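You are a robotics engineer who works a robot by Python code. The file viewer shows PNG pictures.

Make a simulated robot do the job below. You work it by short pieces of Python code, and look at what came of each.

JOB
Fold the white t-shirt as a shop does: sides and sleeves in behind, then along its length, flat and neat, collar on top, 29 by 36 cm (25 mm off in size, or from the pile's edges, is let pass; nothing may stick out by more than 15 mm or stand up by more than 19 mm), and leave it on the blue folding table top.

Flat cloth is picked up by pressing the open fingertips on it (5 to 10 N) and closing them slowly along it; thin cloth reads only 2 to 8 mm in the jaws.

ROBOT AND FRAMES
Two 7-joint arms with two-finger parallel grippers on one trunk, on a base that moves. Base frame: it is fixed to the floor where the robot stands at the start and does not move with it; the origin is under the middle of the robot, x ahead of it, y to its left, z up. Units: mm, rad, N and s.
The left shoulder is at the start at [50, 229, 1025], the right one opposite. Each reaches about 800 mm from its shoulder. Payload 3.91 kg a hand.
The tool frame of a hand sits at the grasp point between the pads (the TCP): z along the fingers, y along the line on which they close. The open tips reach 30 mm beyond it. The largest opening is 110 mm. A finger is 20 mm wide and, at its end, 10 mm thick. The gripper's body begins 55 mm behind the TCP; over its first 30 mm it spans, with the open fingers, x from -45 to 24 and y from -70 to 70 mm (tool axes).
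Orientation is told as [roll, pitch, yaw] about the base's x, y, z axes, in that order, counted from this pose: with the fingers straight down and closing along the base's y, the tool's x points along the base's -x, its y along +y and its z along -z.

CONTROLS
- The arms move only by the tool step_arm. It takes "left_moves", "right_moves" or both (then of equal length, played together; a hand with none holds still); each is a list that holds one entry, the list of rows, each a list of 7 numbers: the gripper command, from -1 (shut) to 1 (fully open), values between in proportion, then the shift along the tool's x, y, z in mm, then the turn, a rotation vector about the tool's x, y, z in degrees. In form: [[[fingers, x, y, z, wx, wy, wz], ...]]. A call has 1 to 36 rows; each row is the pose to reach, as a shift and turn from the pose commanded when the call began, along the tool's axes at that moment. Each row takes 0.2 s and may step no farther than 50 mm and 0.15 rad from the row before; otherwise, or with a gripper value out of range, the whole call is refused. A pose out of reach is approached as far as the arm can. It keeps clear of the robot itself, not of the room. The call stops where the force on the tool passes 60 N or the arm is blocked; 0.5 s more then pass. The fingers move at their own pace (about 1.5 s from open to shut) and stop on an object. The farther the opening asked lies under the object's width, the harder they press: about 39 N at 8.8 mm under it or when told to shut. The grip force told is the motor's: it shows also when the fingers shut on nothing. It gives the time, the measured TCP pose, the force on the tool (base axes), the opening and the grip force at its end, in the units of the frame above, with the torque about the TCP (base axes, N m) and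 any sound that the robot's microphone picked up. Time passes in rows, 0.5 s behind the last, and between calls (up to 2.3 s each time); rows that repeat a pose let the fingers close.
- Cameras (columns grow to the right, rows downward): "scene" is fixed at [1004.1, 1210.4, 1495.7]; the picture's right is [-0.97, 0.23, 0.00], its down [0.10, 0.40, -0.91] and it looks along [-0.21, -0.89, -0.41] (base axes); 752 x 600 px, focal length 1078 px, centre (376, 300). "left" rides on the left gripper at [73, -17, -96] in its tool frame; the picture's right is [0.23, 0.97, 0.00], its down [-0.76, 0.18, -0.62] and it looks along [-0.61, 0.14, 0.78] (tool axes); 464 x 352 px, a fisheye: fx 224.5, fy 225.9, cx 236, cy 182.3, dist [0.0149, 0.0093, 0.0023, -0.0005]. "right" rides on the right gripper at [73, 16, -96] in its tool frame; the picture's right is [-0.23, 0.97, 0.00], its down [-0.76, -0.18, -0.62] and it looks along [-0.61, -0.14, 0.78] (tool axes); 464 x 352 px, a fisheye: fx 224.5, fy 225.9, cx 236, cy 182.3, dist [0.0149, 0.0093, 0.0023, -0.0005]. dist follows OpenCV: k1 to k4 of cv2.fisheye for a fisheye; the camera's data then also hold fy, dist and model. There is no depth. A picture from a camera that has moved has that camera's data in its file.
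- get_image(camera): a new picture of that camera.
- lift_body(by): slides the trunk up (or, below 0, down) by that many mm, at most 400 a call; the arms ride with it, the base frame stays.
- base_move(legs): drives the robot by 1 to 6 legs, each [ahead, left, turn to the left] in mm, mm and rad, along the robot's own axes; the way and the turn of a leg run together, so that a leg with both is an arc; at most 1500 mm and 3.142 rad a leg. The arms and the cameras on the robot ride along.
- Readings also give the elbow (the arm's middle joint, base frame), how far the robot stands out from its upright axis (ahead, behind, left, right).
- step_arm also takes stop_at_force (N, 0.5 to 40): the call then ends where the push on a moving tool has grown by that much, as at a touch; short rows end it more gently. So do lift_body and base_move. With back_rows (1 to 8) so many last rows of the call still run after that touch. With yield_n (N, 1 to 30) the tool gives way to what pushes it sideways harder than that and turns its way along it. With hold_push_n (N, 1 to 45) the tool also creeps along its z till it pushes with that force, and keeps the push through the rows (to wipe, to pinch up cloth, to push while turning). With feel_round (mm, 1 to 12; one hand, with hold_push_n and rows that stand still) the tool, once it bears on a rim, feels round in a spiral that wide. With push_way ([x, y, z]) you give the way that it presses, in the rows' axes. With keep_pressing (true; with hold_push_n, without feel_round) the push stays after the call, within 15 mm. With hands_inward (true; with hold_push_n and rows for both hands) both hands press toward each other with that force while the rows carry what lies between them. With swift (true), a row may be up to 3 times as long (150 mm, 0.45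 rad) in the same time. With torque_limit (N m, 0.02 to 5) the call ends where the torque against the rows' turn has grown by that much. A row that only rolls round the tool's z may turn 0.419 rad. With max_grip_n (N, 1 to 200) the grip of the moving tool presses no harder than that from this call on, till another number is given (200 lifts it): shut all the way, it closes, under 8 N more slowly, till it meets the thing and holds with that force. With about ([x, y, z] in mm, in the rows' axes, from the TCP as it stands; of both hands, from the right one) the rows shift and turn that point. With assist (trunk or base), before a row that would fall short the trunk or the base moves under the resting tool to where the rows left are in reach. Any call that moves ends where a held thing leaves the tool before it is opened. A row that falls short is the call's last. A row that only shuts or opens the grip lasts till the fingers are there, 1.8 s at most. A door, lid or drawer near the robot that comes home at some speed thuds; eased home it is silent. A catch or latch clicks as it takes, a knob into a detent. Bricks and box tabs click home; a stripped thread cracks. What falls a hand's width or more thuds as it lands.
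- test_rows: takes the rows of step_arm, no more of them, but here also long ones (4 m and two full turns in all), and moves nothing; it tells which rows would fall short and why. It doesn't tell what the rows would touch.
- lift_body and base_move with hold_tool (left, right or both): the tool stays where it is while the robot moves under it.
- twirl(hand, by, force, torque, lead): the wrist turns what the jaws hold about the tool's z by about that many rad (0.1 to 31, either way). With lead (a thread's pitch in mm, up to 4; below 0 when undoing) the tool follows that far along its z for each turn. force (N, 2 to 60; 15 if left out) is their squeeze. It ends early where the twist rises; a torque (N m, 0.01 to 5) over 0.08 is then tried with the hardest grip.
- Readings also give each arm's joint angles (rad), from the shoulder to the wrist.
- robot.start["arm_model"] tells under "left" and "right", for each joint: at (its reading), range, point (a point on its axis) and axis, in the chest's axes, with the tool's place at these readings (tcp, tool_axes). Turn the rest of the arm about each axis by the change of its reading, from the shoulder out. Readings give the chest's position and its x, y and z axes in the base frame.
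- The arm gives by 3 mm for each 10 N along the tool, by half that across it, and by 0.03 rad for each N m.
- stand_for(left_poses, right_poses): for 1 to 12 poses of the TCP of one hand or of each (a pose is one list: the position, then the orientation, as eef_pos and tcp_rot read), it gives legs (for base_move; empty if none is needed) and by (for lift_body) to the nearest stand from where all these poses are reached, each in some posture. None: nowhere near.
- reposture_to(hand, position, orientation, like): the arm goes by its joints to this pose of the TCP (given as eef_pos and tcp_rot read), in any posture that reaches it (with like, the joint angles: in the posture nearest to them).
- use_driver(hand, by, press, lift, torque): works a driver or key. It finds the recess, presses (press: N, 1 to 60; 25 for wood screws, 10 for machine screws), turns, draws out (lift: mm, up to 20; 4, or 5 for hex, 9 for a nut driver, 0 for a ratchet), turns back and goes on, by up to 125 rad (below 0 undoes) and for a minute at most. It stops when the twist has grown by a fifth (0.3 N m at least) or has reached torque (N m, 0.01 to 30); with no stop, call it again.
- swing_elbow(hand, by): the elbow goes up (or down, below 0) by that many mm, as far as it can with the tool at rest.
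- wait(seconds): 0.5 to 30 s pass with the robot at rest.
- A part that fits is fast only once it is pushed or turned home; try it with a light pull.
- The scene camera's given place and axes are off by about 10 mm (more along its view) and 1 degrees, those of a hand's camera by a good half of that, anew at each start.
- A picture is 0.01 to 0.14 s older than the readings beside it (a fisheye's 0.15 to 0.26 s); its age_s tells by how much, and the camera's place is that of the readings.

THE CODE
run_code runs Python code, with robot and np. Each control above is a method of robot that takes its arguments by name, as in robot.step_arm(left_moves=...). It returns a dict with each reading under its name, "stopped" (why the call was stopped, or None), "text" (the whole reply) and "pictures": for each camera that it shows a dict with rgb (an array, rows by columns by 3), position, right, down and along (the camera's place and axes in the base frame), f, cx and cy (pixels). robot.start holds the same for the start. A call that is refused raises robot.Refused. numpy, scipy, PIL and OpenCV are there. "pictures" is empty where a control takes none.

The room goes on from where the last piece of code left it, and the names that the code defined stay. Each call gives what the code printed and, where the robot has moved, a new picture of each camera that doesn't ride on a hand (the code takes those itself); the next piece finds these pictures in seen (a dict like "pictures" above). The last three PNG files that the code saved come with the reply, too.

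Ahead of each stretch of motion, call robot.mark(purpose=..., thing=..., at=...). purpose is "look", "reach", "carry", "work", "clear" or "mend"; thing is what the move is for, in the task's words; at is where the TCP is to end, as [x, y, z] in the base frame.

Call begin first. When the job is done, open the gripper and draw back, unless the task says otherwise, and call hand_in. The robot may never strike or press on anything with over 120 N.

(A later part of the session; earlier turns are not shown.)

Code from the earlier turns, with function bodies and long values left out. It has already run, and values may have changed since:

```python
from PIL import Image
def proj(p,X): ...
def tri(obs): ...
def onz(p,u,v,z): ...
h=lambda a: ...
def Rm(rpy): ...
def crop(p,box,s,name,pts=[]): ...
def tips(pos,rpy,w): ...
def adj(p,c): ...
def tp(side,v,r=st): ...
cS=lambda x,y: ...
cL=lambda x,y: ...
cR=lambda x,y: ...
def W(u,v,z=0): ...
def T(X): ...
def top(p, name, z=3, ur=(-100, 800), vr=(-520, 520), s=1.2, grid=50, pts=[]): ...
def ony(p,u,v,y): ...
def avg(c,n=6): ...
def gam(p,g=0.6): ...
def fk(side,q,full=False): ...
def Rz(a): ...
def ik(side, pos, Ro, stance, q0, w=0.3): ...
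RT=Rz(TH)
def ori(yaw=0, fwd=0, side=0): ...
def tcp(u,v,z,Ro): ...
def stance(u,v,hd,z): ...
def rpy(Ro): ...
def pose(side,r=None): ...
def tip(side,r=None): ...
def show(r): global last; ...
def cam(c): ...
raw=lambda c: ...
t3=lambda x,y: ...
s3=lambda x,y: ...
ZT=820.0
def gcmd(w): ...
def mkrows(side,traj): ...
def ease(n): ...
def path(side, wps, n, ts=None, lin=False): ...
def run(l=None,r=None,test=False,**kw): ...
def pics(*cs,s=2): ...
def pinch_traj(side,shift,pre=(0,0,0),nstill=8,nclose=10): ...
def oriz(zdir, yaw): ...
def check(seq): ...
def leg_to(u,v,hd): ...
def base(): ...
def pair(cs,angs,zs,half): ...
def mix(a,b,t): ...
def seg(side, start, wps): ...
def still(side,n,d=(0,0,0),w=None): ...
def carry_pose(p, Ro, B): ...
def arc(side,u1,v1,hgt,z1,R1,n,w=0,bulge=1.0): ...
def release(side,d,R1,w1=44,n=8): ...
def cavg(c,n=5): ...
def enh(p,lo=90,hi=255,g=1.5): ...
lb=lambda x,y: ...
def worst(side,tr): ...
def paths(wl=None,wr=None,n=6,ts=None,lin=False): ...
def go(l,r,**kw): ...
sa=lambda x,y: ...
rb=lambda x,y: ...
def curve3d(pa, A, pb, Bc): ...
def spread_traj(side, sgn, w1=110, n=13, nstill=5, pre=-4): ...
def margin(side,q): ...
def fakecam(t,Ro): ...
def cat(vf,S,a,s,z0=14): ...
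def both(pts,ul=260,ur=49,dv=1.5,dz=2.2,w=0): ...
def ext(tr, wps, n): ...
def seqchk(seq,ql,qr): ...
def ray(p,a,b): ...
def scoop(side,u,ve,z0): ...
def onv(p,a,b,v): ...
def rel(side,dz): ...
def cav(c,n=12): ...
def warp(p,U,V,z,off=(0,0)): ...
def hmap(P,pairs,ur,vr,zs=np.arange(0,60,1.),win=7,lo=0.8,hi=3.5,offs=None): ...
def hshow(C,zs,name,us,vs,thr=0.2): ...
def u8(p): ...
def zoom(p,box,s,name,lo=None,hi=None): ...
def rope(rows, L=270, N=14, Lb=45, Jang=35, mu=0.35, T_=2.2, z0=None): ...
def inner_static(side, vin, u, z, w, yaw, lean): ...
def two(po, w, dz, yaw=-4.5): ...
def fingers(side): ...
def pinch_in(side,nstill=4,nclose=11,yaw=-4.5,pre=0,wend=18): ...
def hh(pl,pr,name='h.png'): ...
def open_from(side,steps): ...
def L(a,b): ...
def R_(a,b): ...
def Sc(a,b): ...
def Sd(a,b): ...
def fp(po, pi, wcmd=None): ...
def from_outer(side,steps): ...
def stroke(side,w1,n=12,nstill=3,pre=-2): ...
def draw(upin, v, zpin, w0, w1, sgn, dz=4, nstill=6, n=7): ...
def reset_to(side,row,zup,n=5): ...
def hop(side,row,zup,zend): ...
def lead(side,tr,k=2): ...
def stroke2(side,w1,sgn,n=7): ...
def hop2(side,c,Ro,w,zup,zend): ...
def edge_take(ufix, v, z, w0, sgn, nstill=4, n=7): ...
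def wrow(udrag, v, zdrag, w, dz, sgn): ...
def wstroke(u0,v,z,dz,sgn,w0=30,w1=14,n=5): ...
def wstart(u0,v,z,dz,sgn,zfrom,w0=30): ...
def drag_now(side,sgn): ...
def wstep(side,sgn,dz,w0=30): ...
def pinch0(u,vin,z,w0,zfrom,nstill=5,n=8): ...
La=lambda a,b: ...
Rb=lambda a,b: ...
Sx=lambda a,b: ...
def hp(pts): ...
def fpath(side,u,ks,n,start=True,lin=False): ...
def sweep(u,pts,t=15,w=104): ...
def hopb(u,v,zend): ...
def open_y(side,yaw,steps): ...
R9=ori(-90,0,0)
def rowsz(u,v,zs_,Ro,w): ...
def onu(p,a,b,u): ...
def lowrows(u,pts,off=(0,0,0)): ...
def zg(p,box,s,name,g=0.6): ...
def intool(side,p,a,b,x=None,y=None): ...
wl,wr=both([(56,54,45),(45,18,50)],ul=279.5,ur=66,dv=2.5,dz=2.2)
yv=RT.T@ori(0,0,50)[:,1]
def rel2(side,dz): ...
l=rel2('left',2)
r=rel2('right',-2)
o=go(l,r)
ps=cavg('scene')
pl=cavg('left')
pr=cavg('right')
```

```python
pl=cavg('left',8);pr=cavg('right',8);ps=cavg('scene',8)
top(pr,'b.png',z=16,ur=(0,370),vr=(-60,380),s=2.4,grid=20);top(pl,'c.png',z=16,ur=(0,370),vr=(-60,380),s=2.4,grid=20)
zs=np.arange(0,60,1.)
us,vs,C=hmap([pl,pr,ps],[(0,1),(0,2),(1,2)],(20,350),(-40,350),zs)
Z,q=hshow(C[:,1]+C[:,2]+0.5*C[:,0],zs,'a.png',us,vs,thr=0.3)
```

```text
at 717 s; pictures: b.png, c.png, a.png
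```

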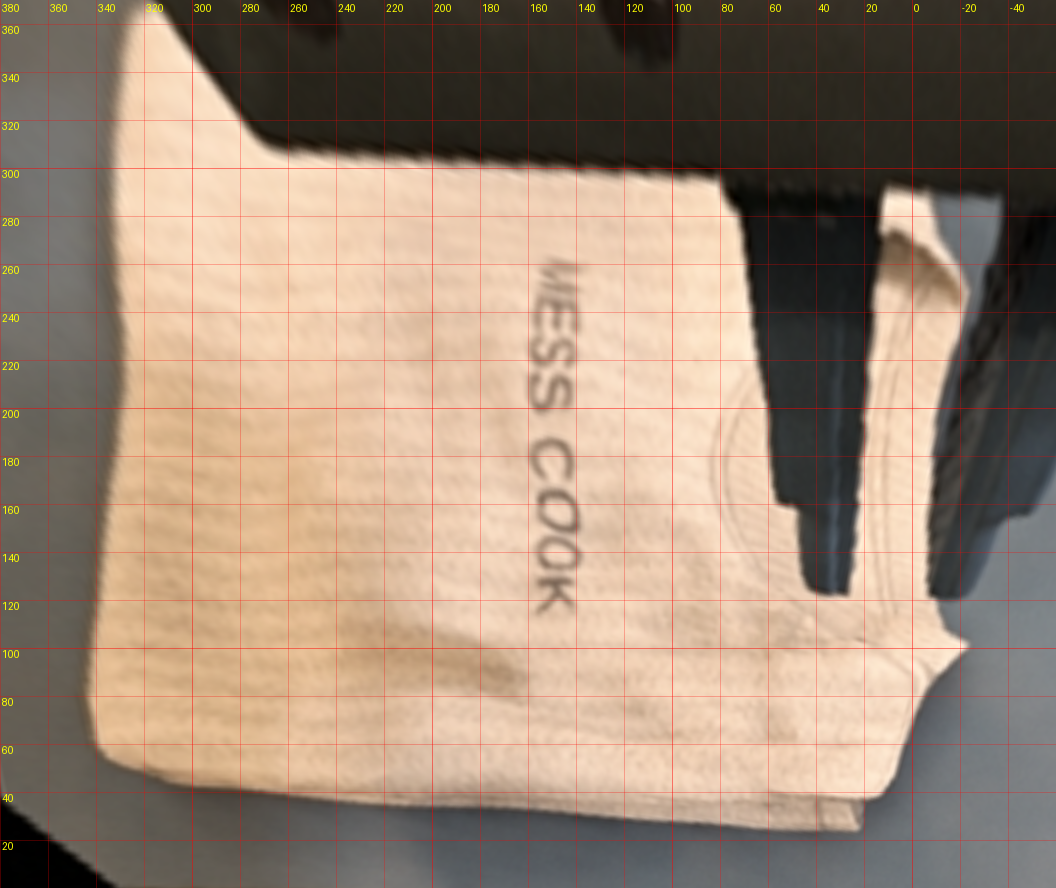

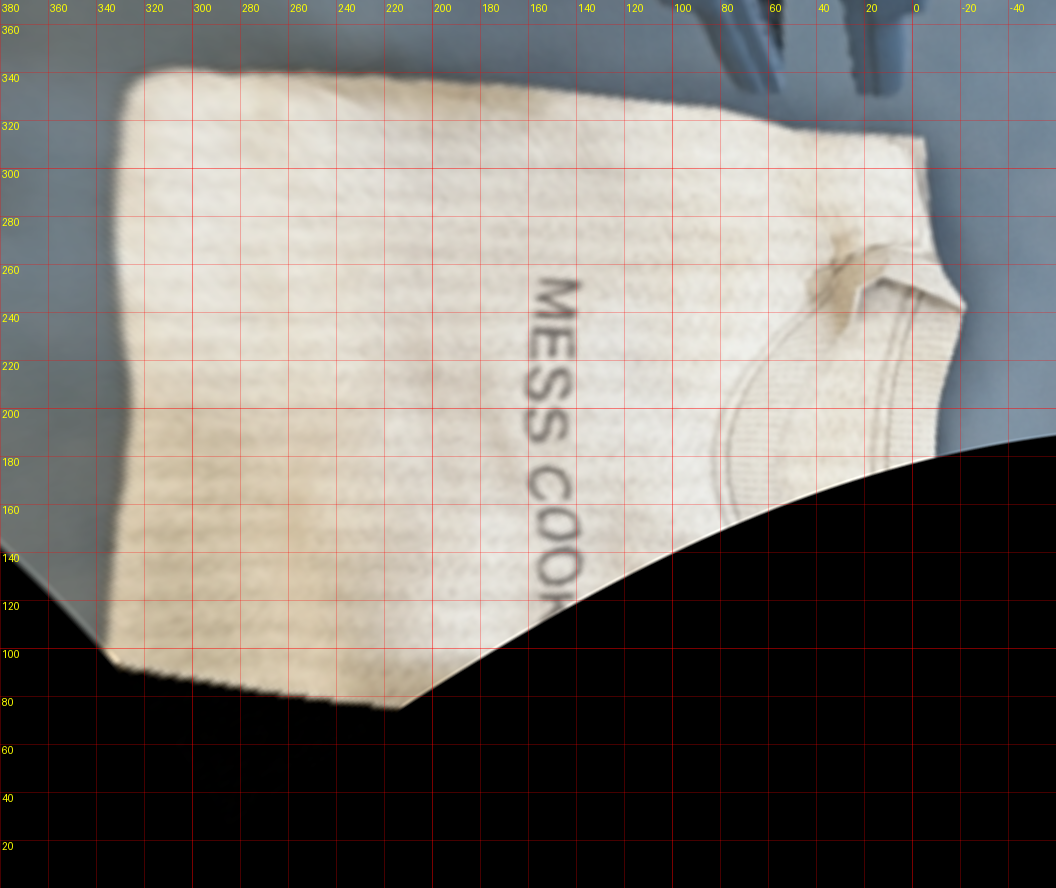

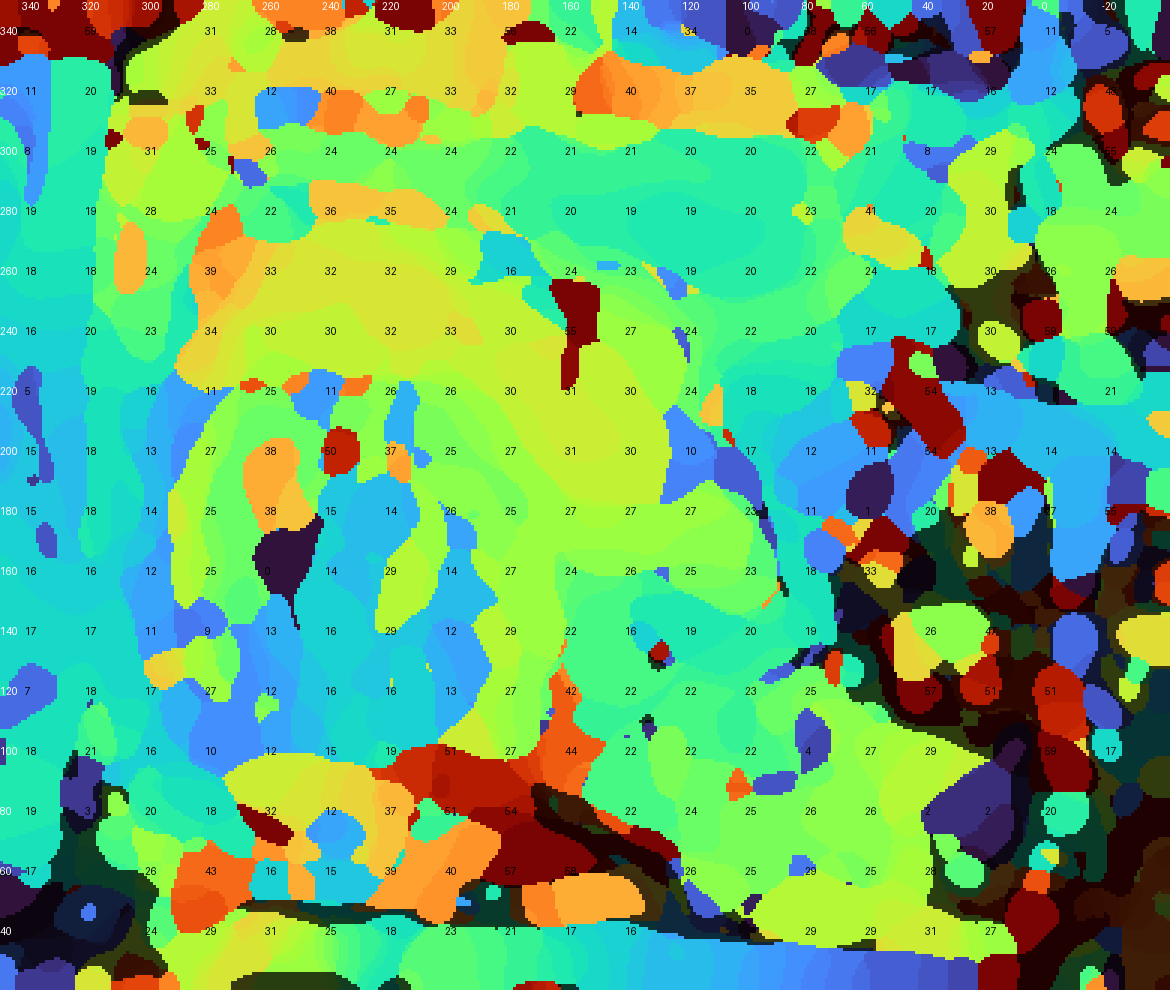

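```python
Rq=ori(-90,0,-3)
n=16
l=path('left',[((262,150,160),ori(-35,0,0),40),((195,290,140),R9,70)],11);l=l+[l[-1]]*(n-11)
r=path('right',[((90,16,132),ori(-22,0,0),14),((205,17,100),ori(-68,0,-2),14),((283,18,62),Rq,14)],n,ts=[0.3,0.7,1])
print(worst('left',l),worst('right',r),min(np.linalg.norm(a[0]-b[0]) for a,b in zip(l,r)))
robot.mark(purpose="work",thing="white t-shirt: lay the collar rib flat",at=tcp(283,18,12,Rq).tolist())
o=run(l,r,test=True)
```

```text
1.4229504522459735 1.1572373472742659 212.19007305022126
every row is in reach
at 717 s; pictures: scene
```

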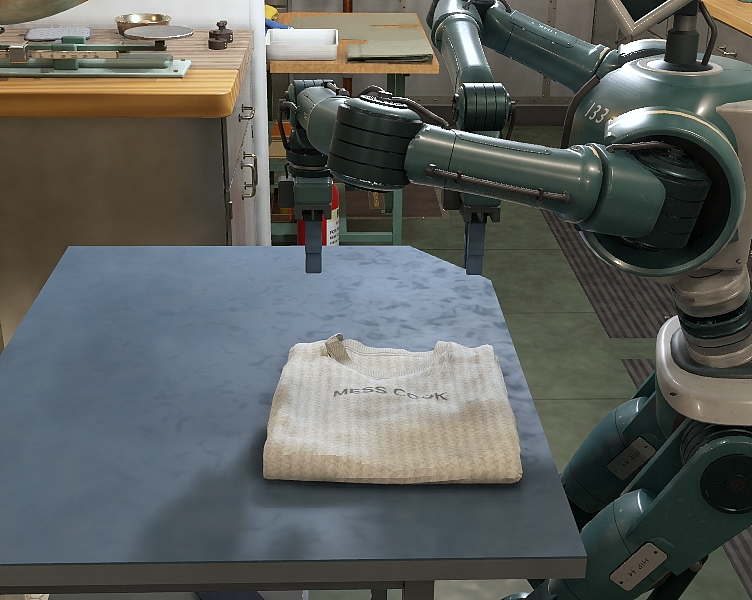

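```python
n=19
l=path('left',[((255,160,160),ori(-45,0,0),40),((195,290,140),R9,70)],15);l=l+[l[-1]]*(n-15)
r=path('right',[((90,16,132),ori(-25,0,0),14),((205,17,100),ori(-65,0,-2),14),((283,18,62),Rq,14)],n,ts=[0.3,0.7,1])
print(worst('left',l),worst('right',r),min(np.linalg.norm(a[0]-b[0]) for a,b in zip(l,r)))
o=go(l,r)
pl=cavg('left',6);pr=cavg('right',6);ps=cavg('scene',6)
hh(pl,pr);top(pr,'b.png',z=20,ur=(170,340),vr=(-50,100),s=6,grid=10);top(pl,'c.png',z=14,ur=(0,370),vr=(100,380),s=2.6,grid=20)
```

```text
0.9718876008064384 0.8508158074229699 208.22577732525906
every row is in reach
t 721.2 stopped None base [293.4, 62.6, -0.462] chest [291.0, 62.5, 1143.6]
  left tip [195.1 289.7 139.3] F [-0.1, 0.2, 0.2] w 70.3 g 0.0 q [ 1.86  1.42 -1.74  2.29  1.68 -1.63 -0.46] el [ 44. 549. 339.]
  right tip [283.4  17.9  62. ] F [-0.6, 1.0, -0.3] w 15.4 g 0.0 q [ 1.75 -0.11 -2.01  1.14 -1.16  1.28 -0.67] el [ 104. -197.  371.]
["left joints allow a turn about the tool's z of: [2.443, -3.316]", "right joints allow a turn about the tool's z of: [3.84, -2.269]"]
at 721 s; pictures: scene, h.png, b.png, c.png
```

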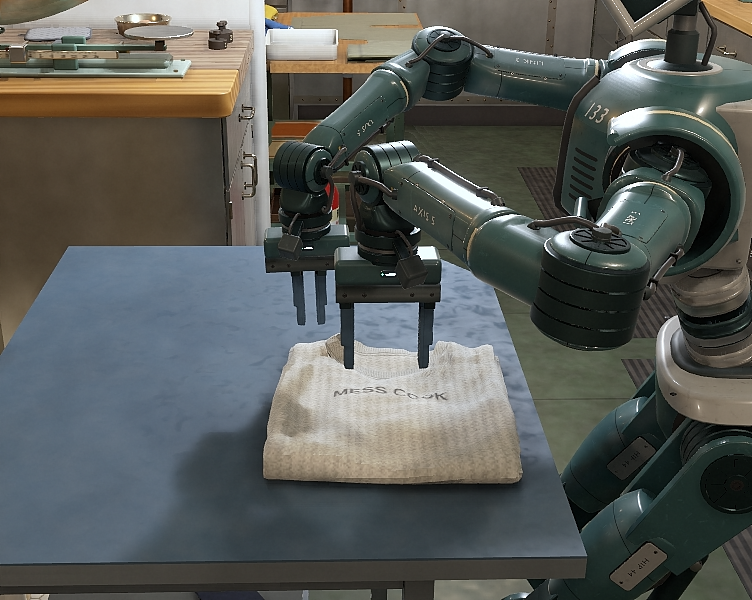

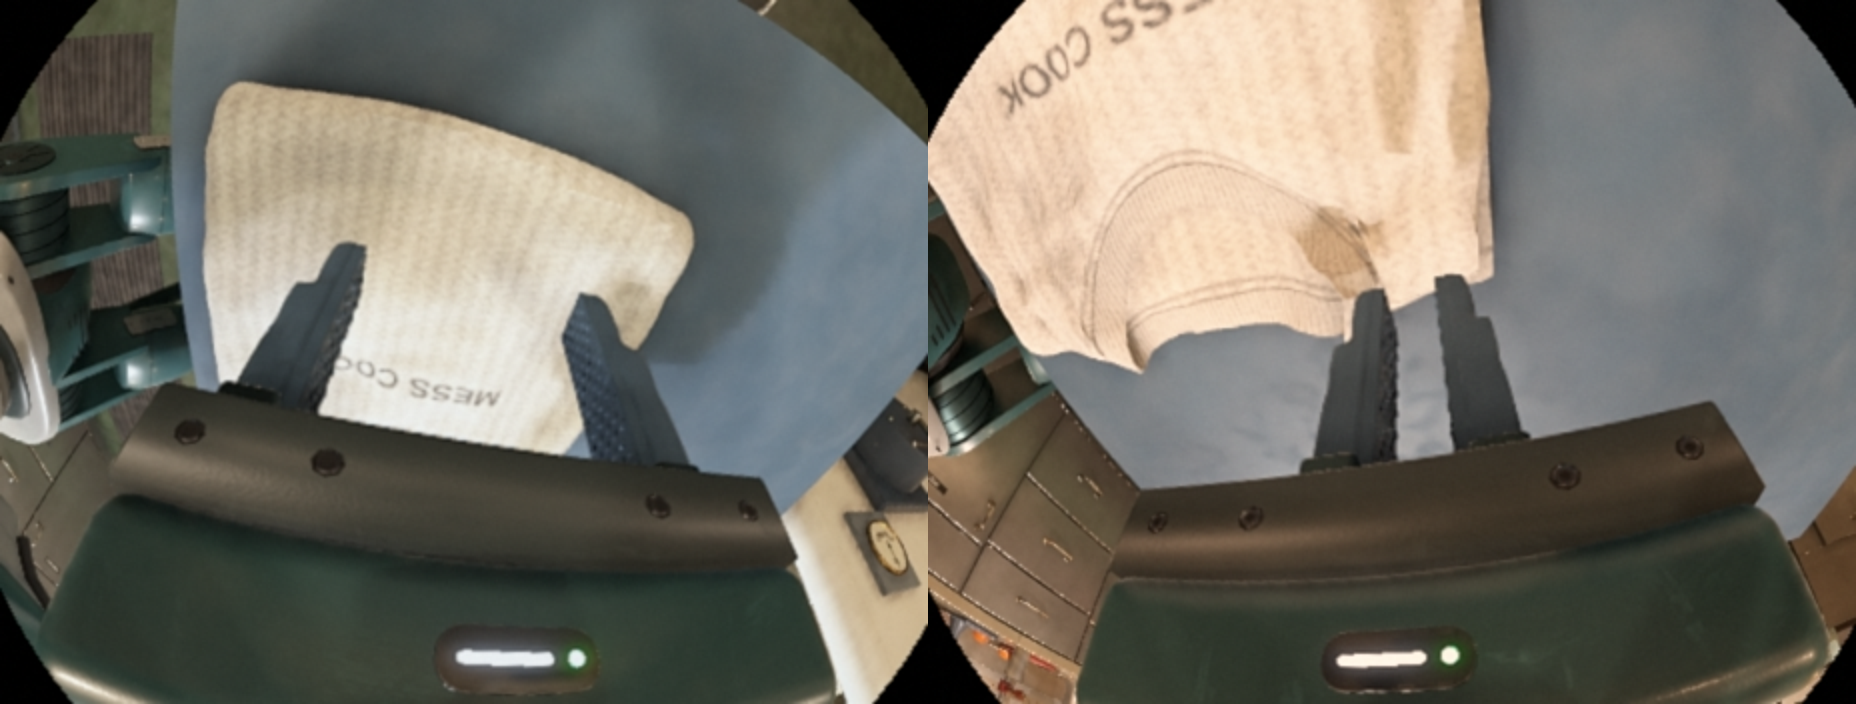

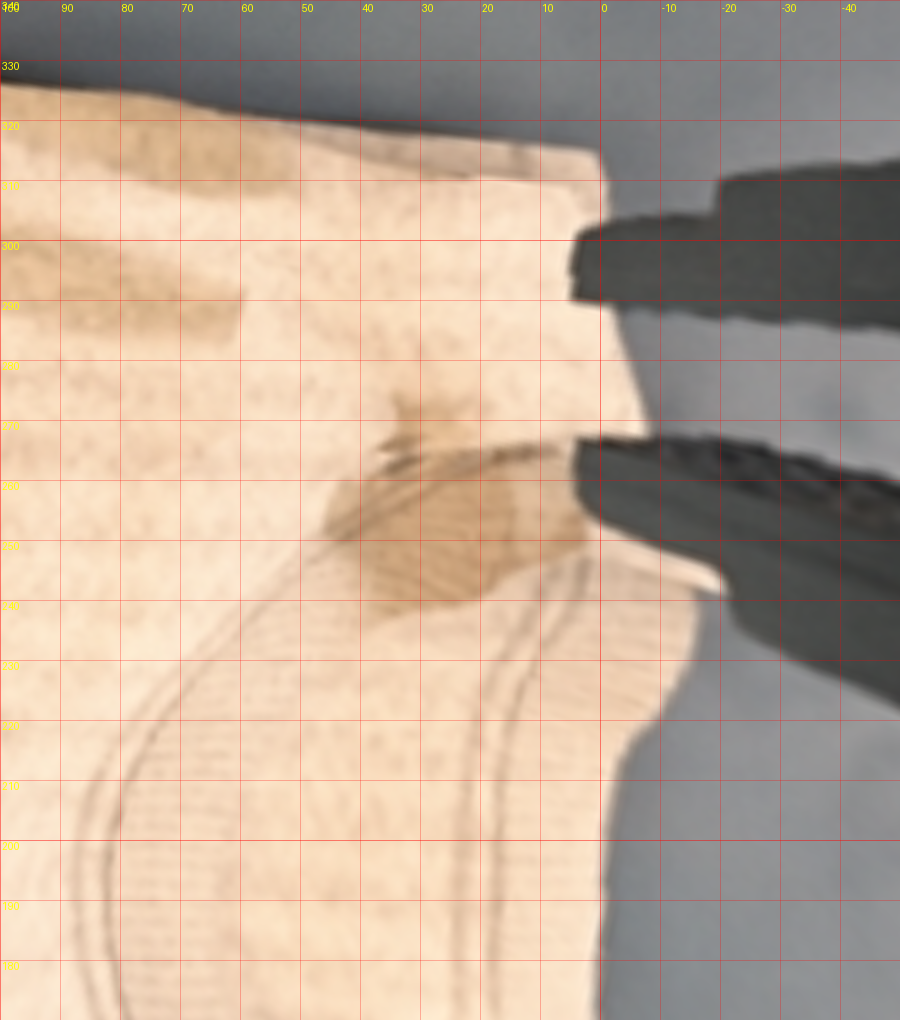

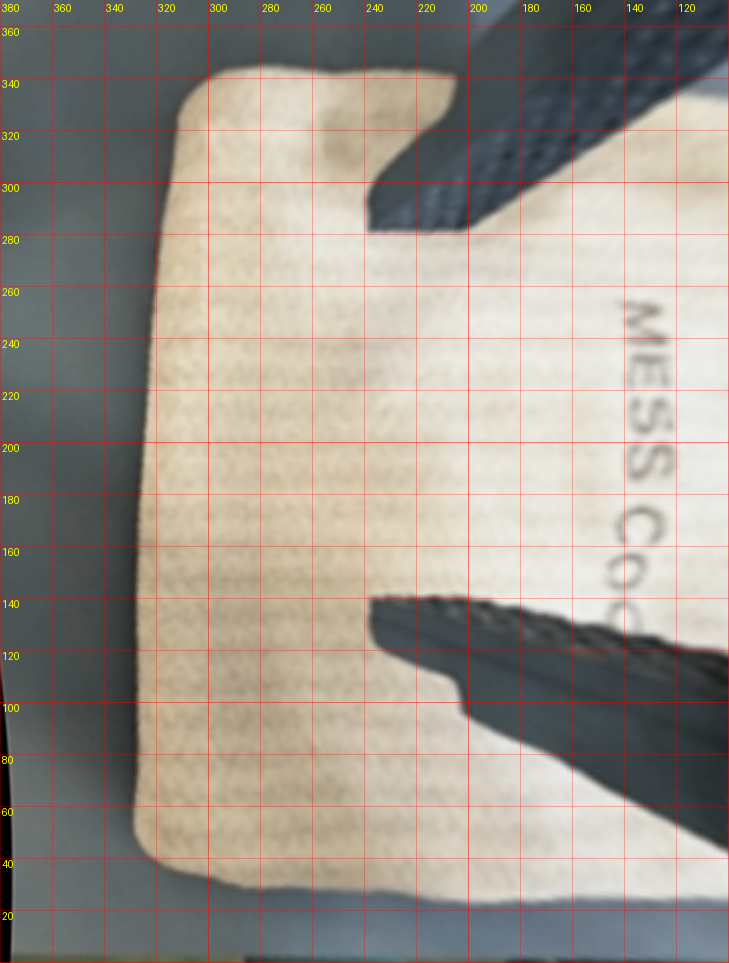

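```python
_,r=paths(None,[((286,21,17),Rq,14)],n=5)
o=go(None,r)
r=stroke('right',62,n=9,nstill=3,pre=-6)
o=go(None,r,hold_push_n=4)
print(fingers('right'))
pr=cavg('right',5);ps=cavg('scene',5)
crop(pr,(40,30,340,230),4,'b.png');crop(ps,(260,300,540,420),5,'a.png')
```

```text
every row is in reach
t 722.9 stopped None base [293.3, 62.6, -0.462] chest [290.9, 62.4, 1143.6]
  left tip [195.1 289.6 139.3] F [-0.1, 0.1, 0.0] w 70.3 g 0.0 q [ 1.86  1.42 -1.74  2.29  1.68 -1.63 -0.46] el [ 44. 549. 339.]
  right tip [286.2  20.8  17.3] F [-0.6, 1.1, 0.0] w 14.3 g 0.0 q [ 1.66 -0.15 -2.05  1.08 -1.2   1.22 -0.69] el [ 107. -187.  342.]
["right joints allow a turn about the tool's z of: [3.84, -2.269]"]
every row is in reach
t 726.6 stopped None base [293.4, 62.6, -0.462] chest [290.7, 62.5, 1143.6]
  left tip [194.9 289.6 139.4] F [-0.2, 0.1, 0.2] w 70.3 g 0.1 q [ 1.86  1.42 -1.74  2.29  1.68 -1.63 -0.46] el [ 44. 549. 339.]
  right tip [262.9  21.    8.6] F [0.3, 1.0, 3.9] w 61.9 g 0.2 q [ 1.68 -0.11 -2.06  1.22 -1.24  1.17 -0.6 ] el [ 107. -199.  347.]
["right joints allow a turn about the tool's z of: [3.84, -2.443]"]
(array([293.817,  21.129,   7.238]), array([231.98 ,  20.93 ,  10.023]))
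at 727 s; pictures: scene, b.png, a.png
```

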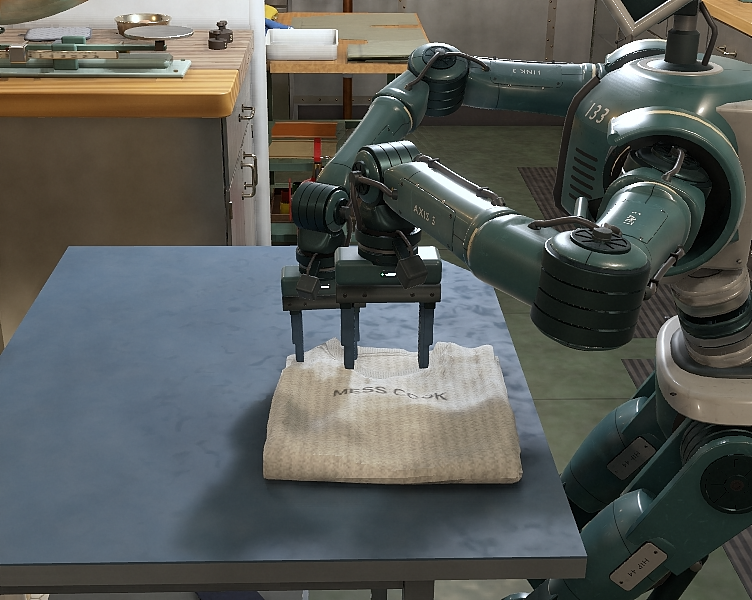

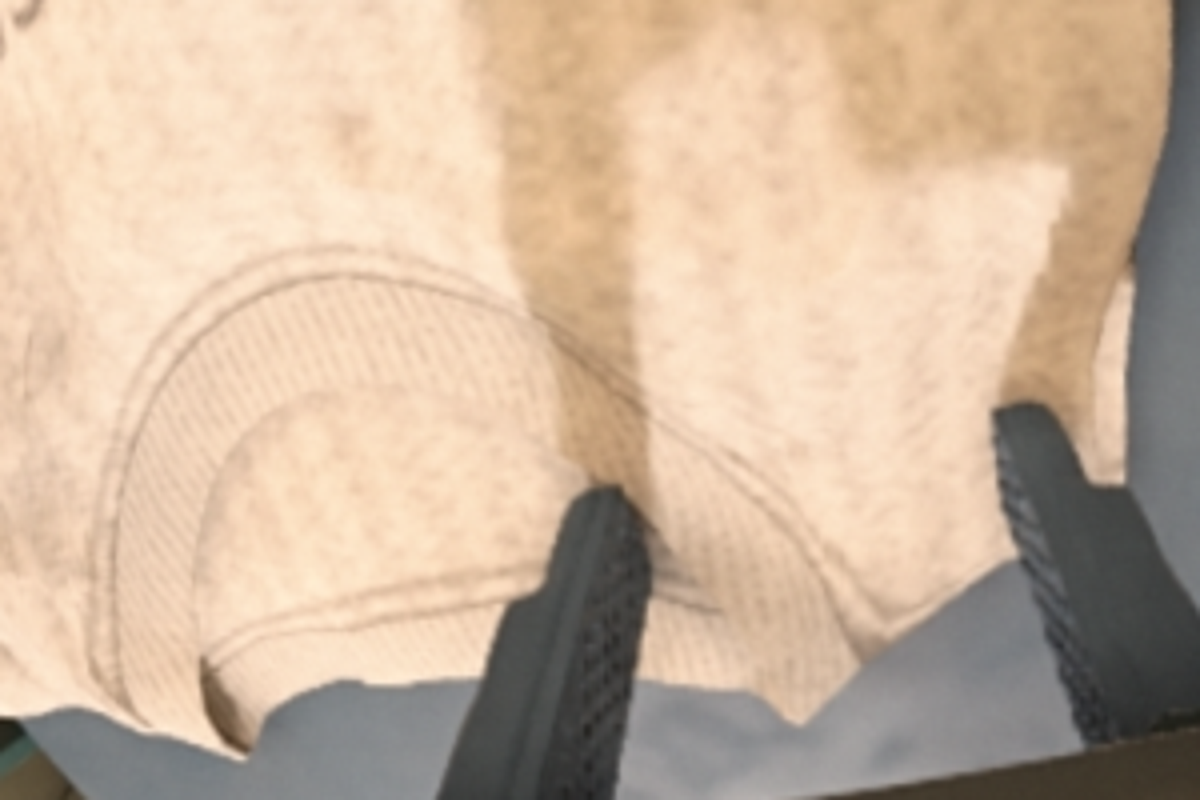

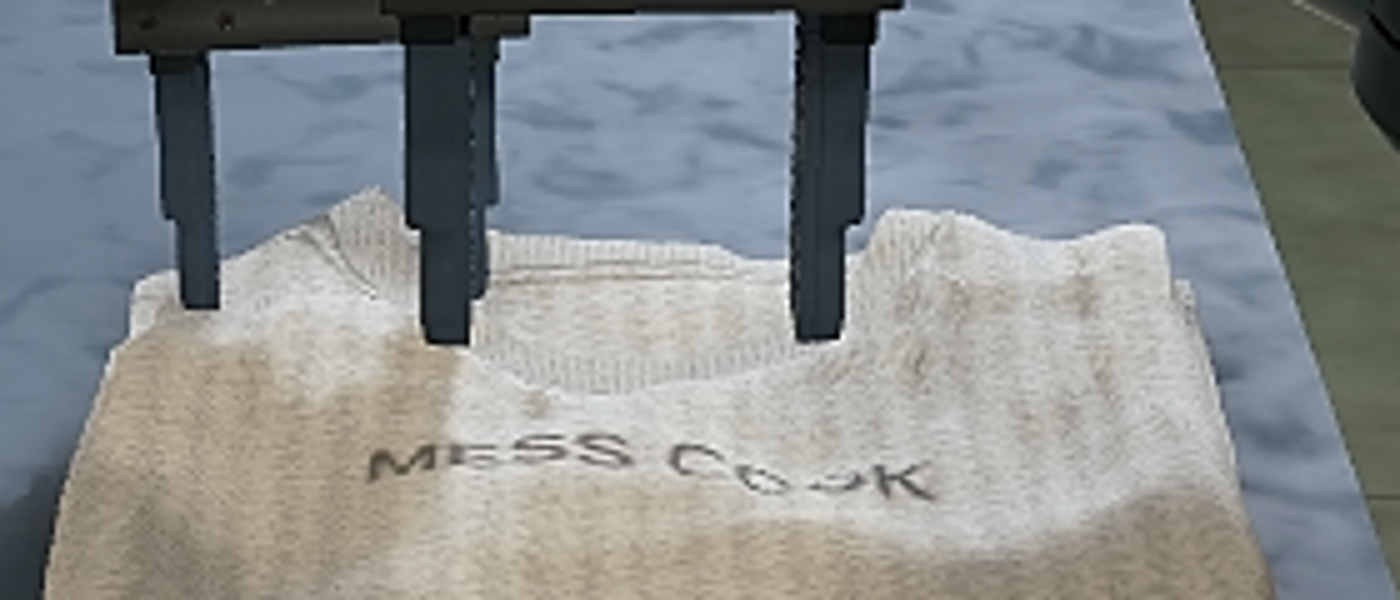

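```python
print(base(), tip('left'), tip('right'))
```

```text
[-192.7   61.1  -14.1] [194.896 289.62  139.4  ] [262.898  21.03    8.63 ]
at 727 s; pictures: none, as the robot has not moved
```

```python
ps=cavg('scene',6);pl=cavg('left',4);pr=cavg('right',4)
hh(pl,pr)
top(ps,'t.png',z=22,ur=(-60,420),vr=(-120,440),s=2)
Image.fromarray(ps['rgb']).resize((1504,1200),Image.BICUBIC).save('s.png')
```

```text
at 727 s; pictures: h.png, t.png, s.png
```

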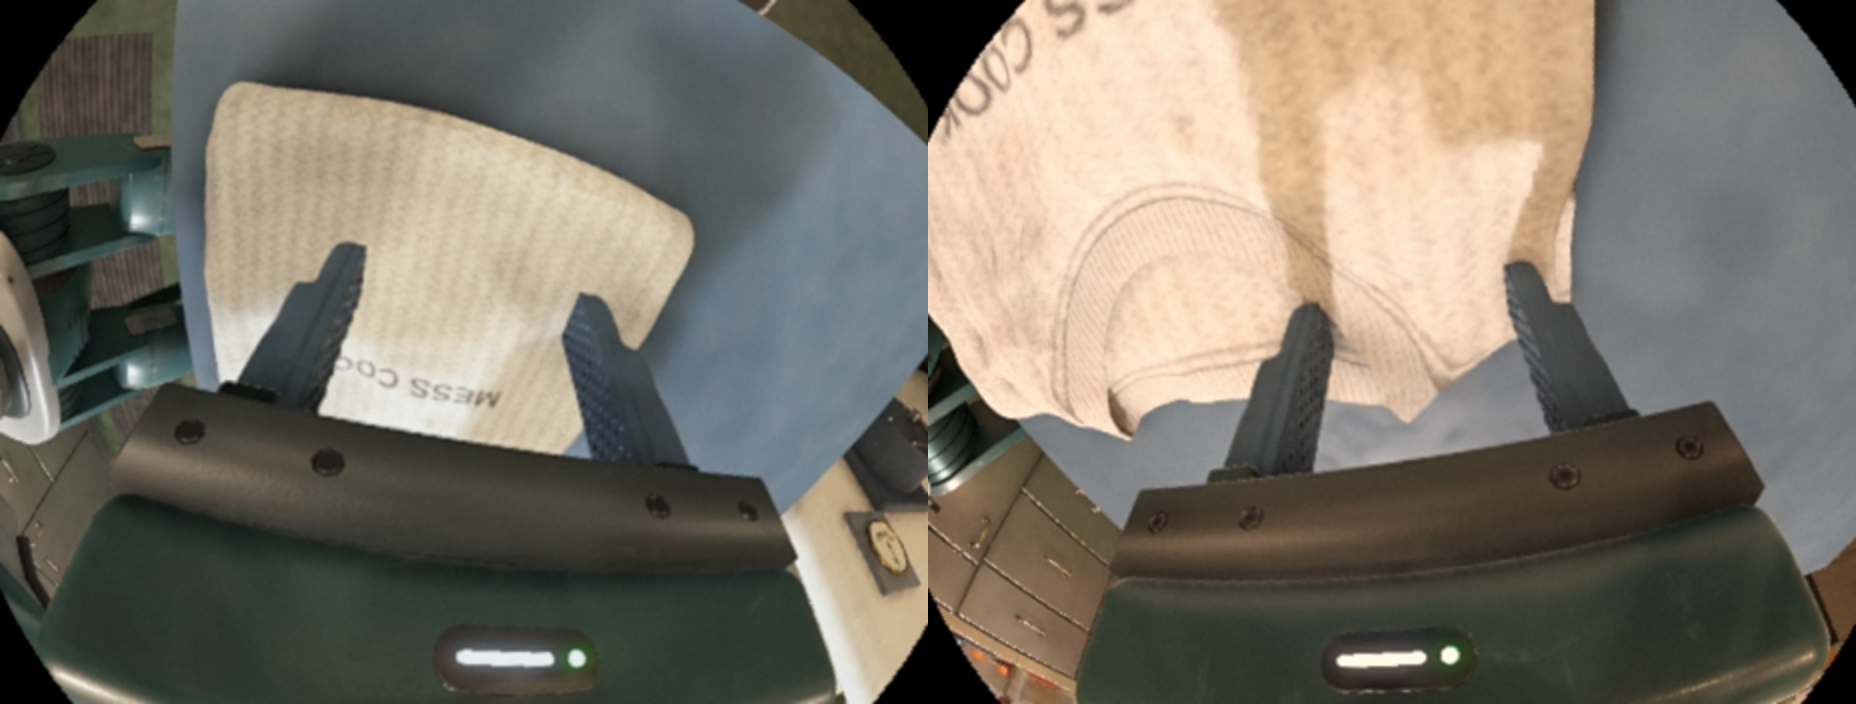

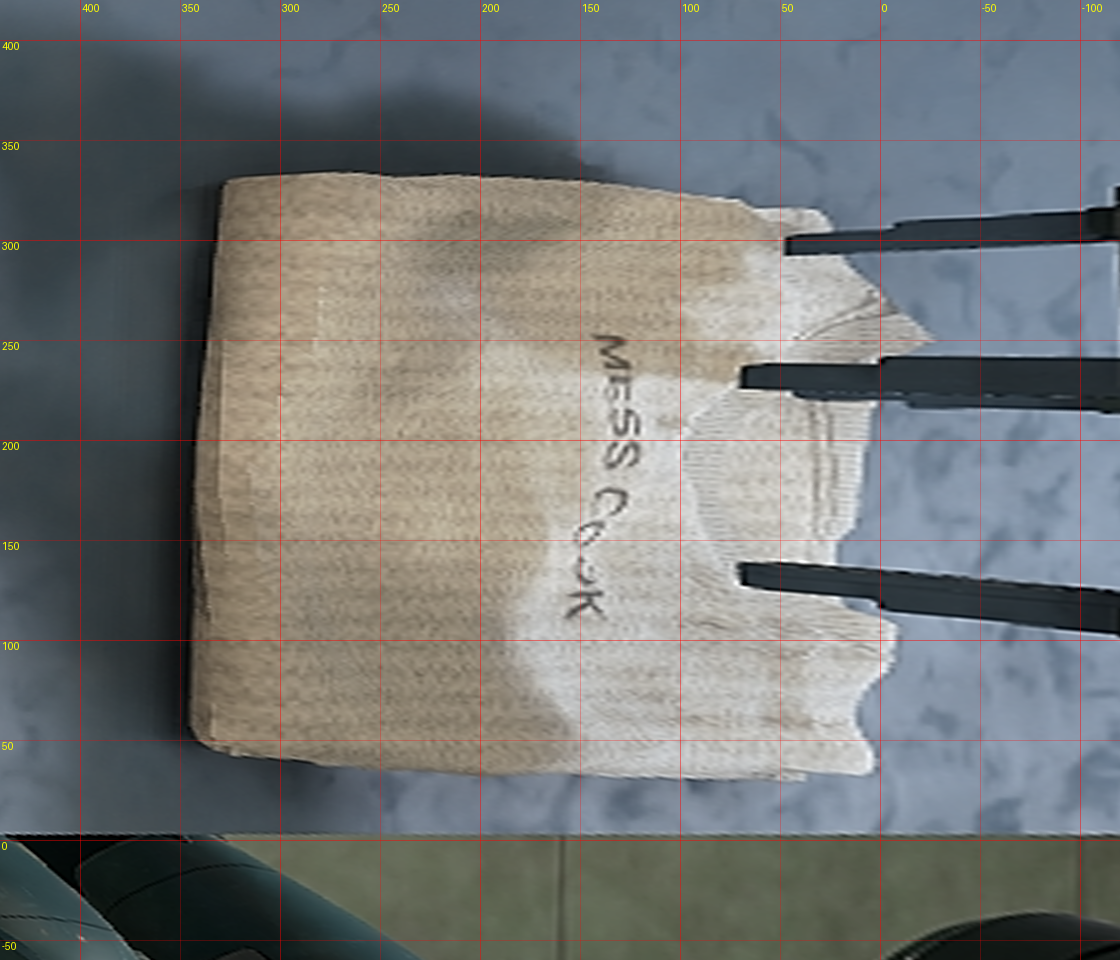

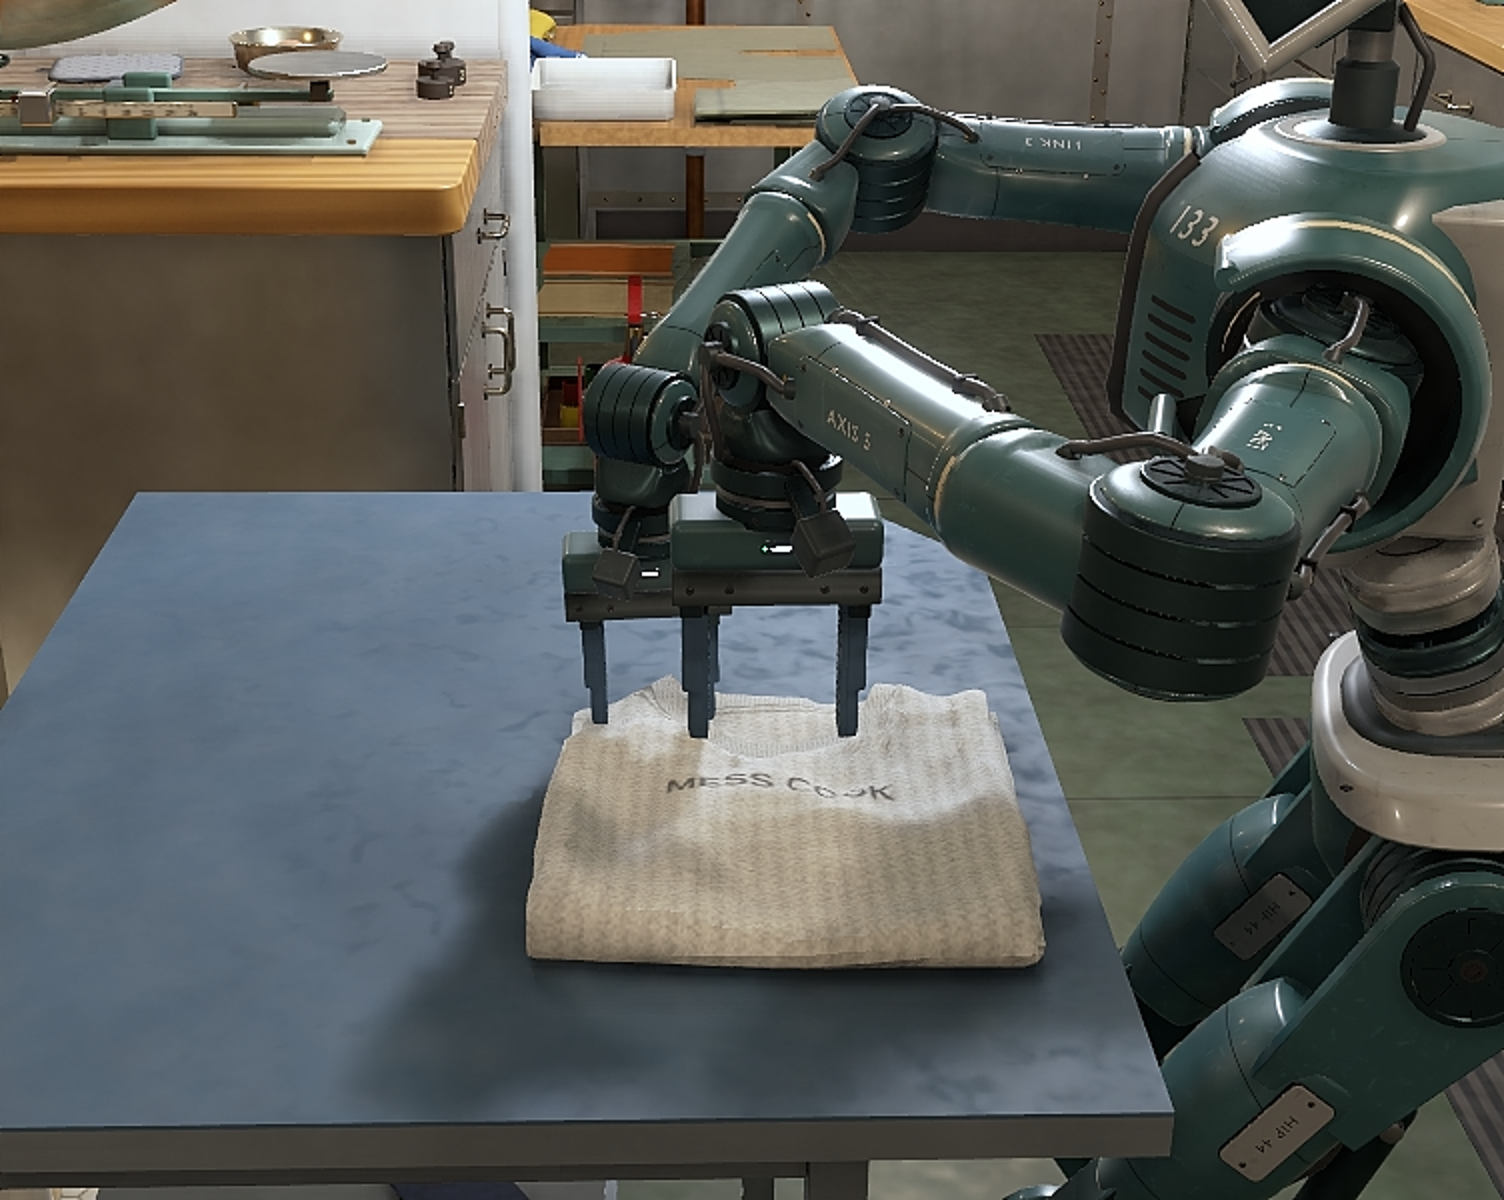

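```python
p0=robot.start['pictures']['scene']
try:
    p0c=dict(ps);p0c['rgb']=p0['rgb']
    top(p0c,'t0.png',z=3,ur=(-50,760),vr=(-460,470),s=1.3)
except Exception as e: print(e)
top(pr,'tr.png',z=12,ur=(0,360),vr=(-60,200),s=3,grid=20)
top(pl,'tl.png',z=18,ur=(0,380),vr=(120,380),s=3,grid=20)
```

```text
at 727 s; pictures: t0.png, tr.png, tl.png
```

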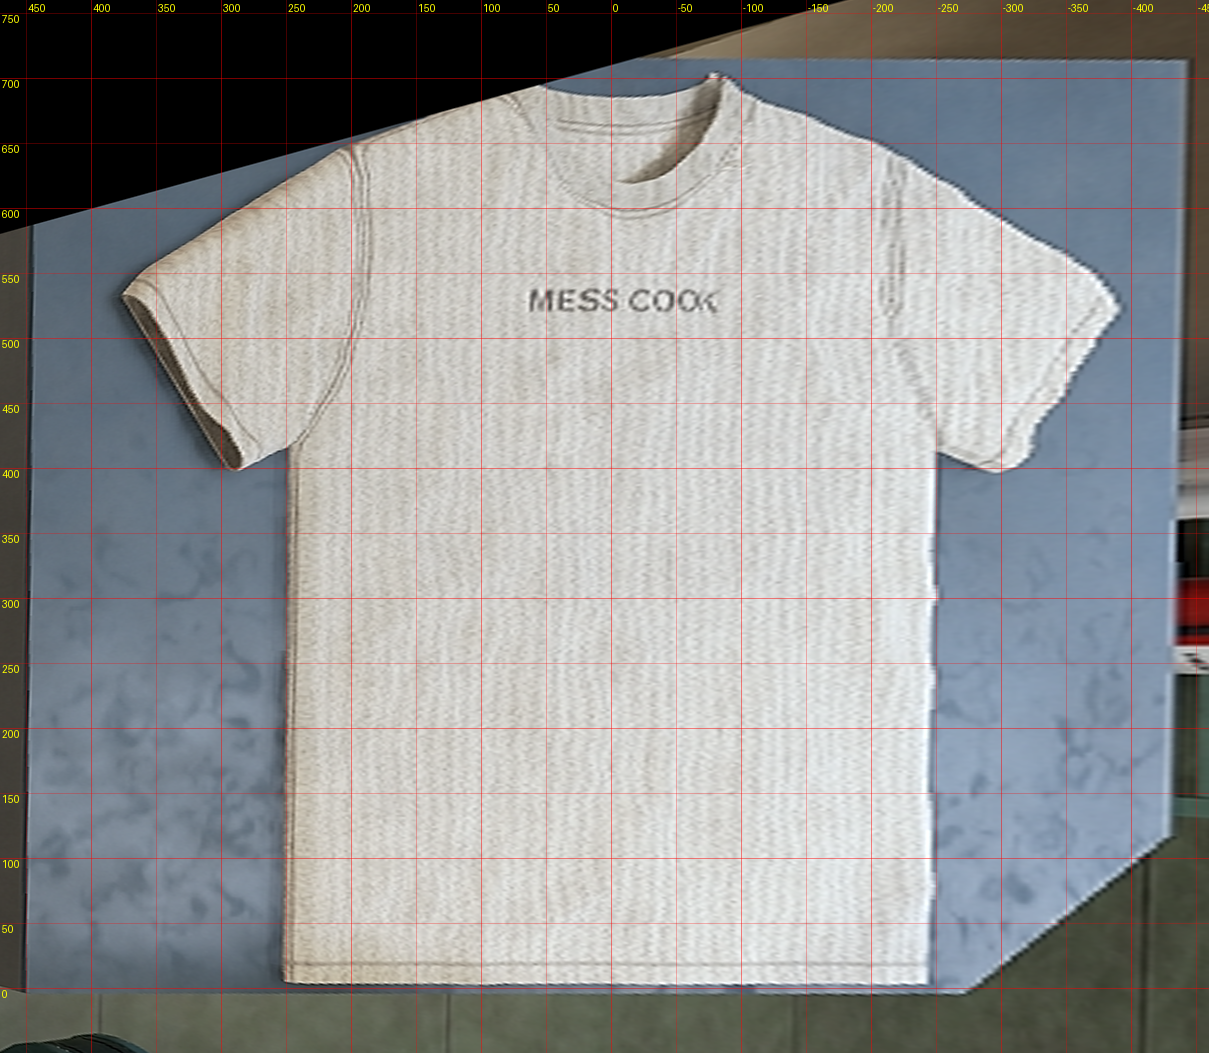

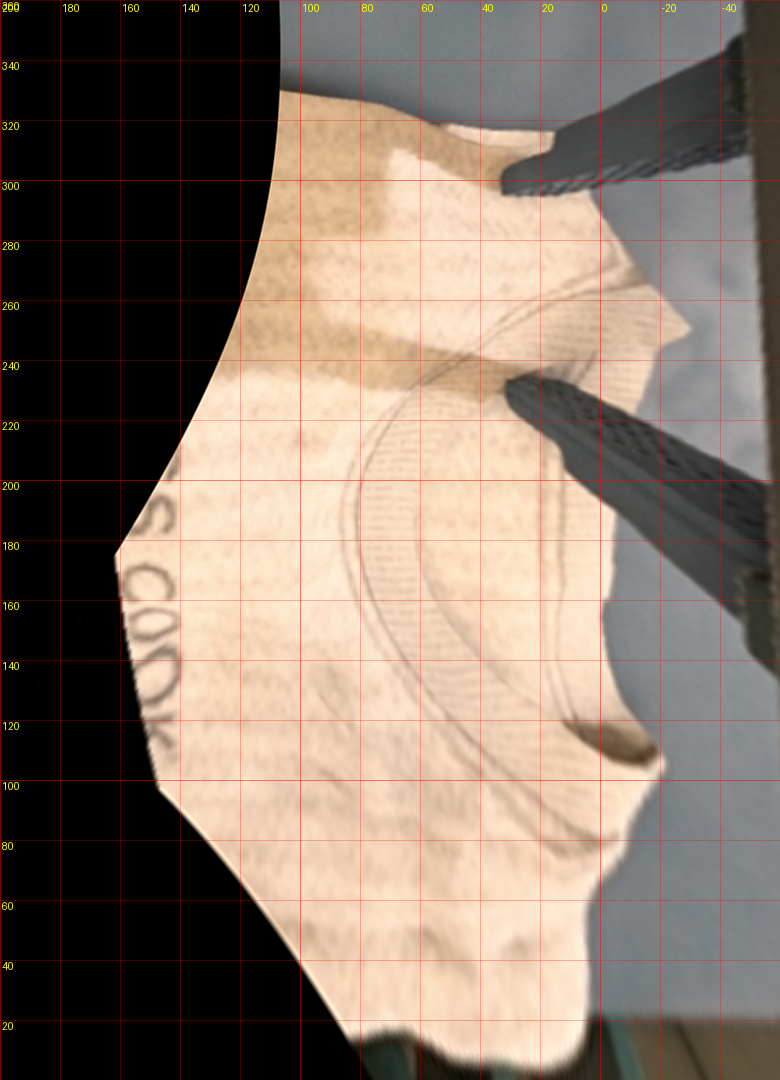

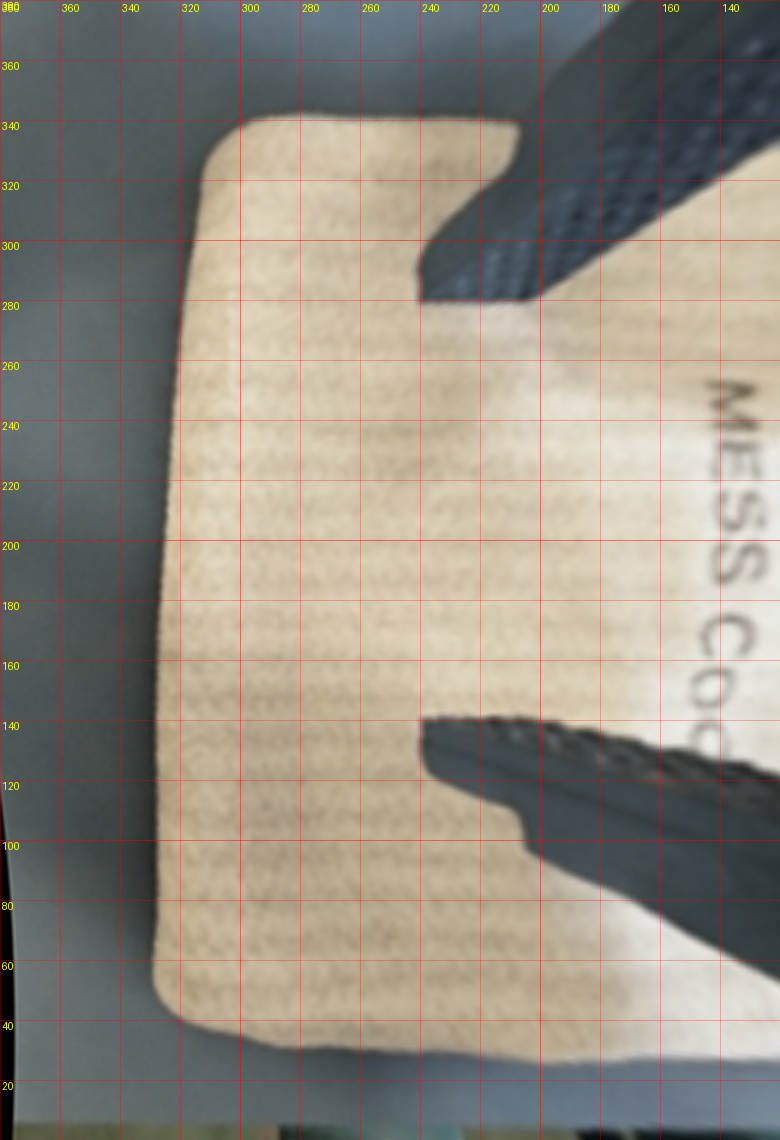

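```python
PA=pl;SA=ps;RA=pr
robot.mark(purpose='reach',thing='far corner of the t-shirt\'s cross fold',at=tcp(304,292,70,R9).tolist())
l,_=paths([((304,292,70),R9,36)],None,6)
o=go(l,None)
PB=cavg('left',4)
zs=np.arange(0,60,1.)
us,vs,C=hmap([PA,PB],[(0,1)],(10,360),(60,350),zs)
Z,q=hshow(C[0],zs,'z.png',us,vs)
hh(PB,cavg('right',2))
```

```text
every row is in reach
t 728.3 stopped None base [293.4, 62.6, -0.462] chest [290.8, 62.6, 1145.2]
  left tip [304.1 292.9  69.8] F [-0.4, 0.4, 0.3] w 36.4 g 0.0 q [ 1.7   1.2  -1.84  1.86  1.57 -1.41 -0.68] el [104. 513. 336.]
  right tip [262.7  21.1   8.6] F [0.5, 0.6, 3.9] w 61.9 g 0.4 q [ 1.68 -0.11 -2.06  1.22 -1.24  1.17 -0.6 ] el [ 107. -199.  348.]
["left joints allow a turn about the tool's z of: [2.269, -3.665]"]
at 728 s; pictures: scene, z.png, h.png
```

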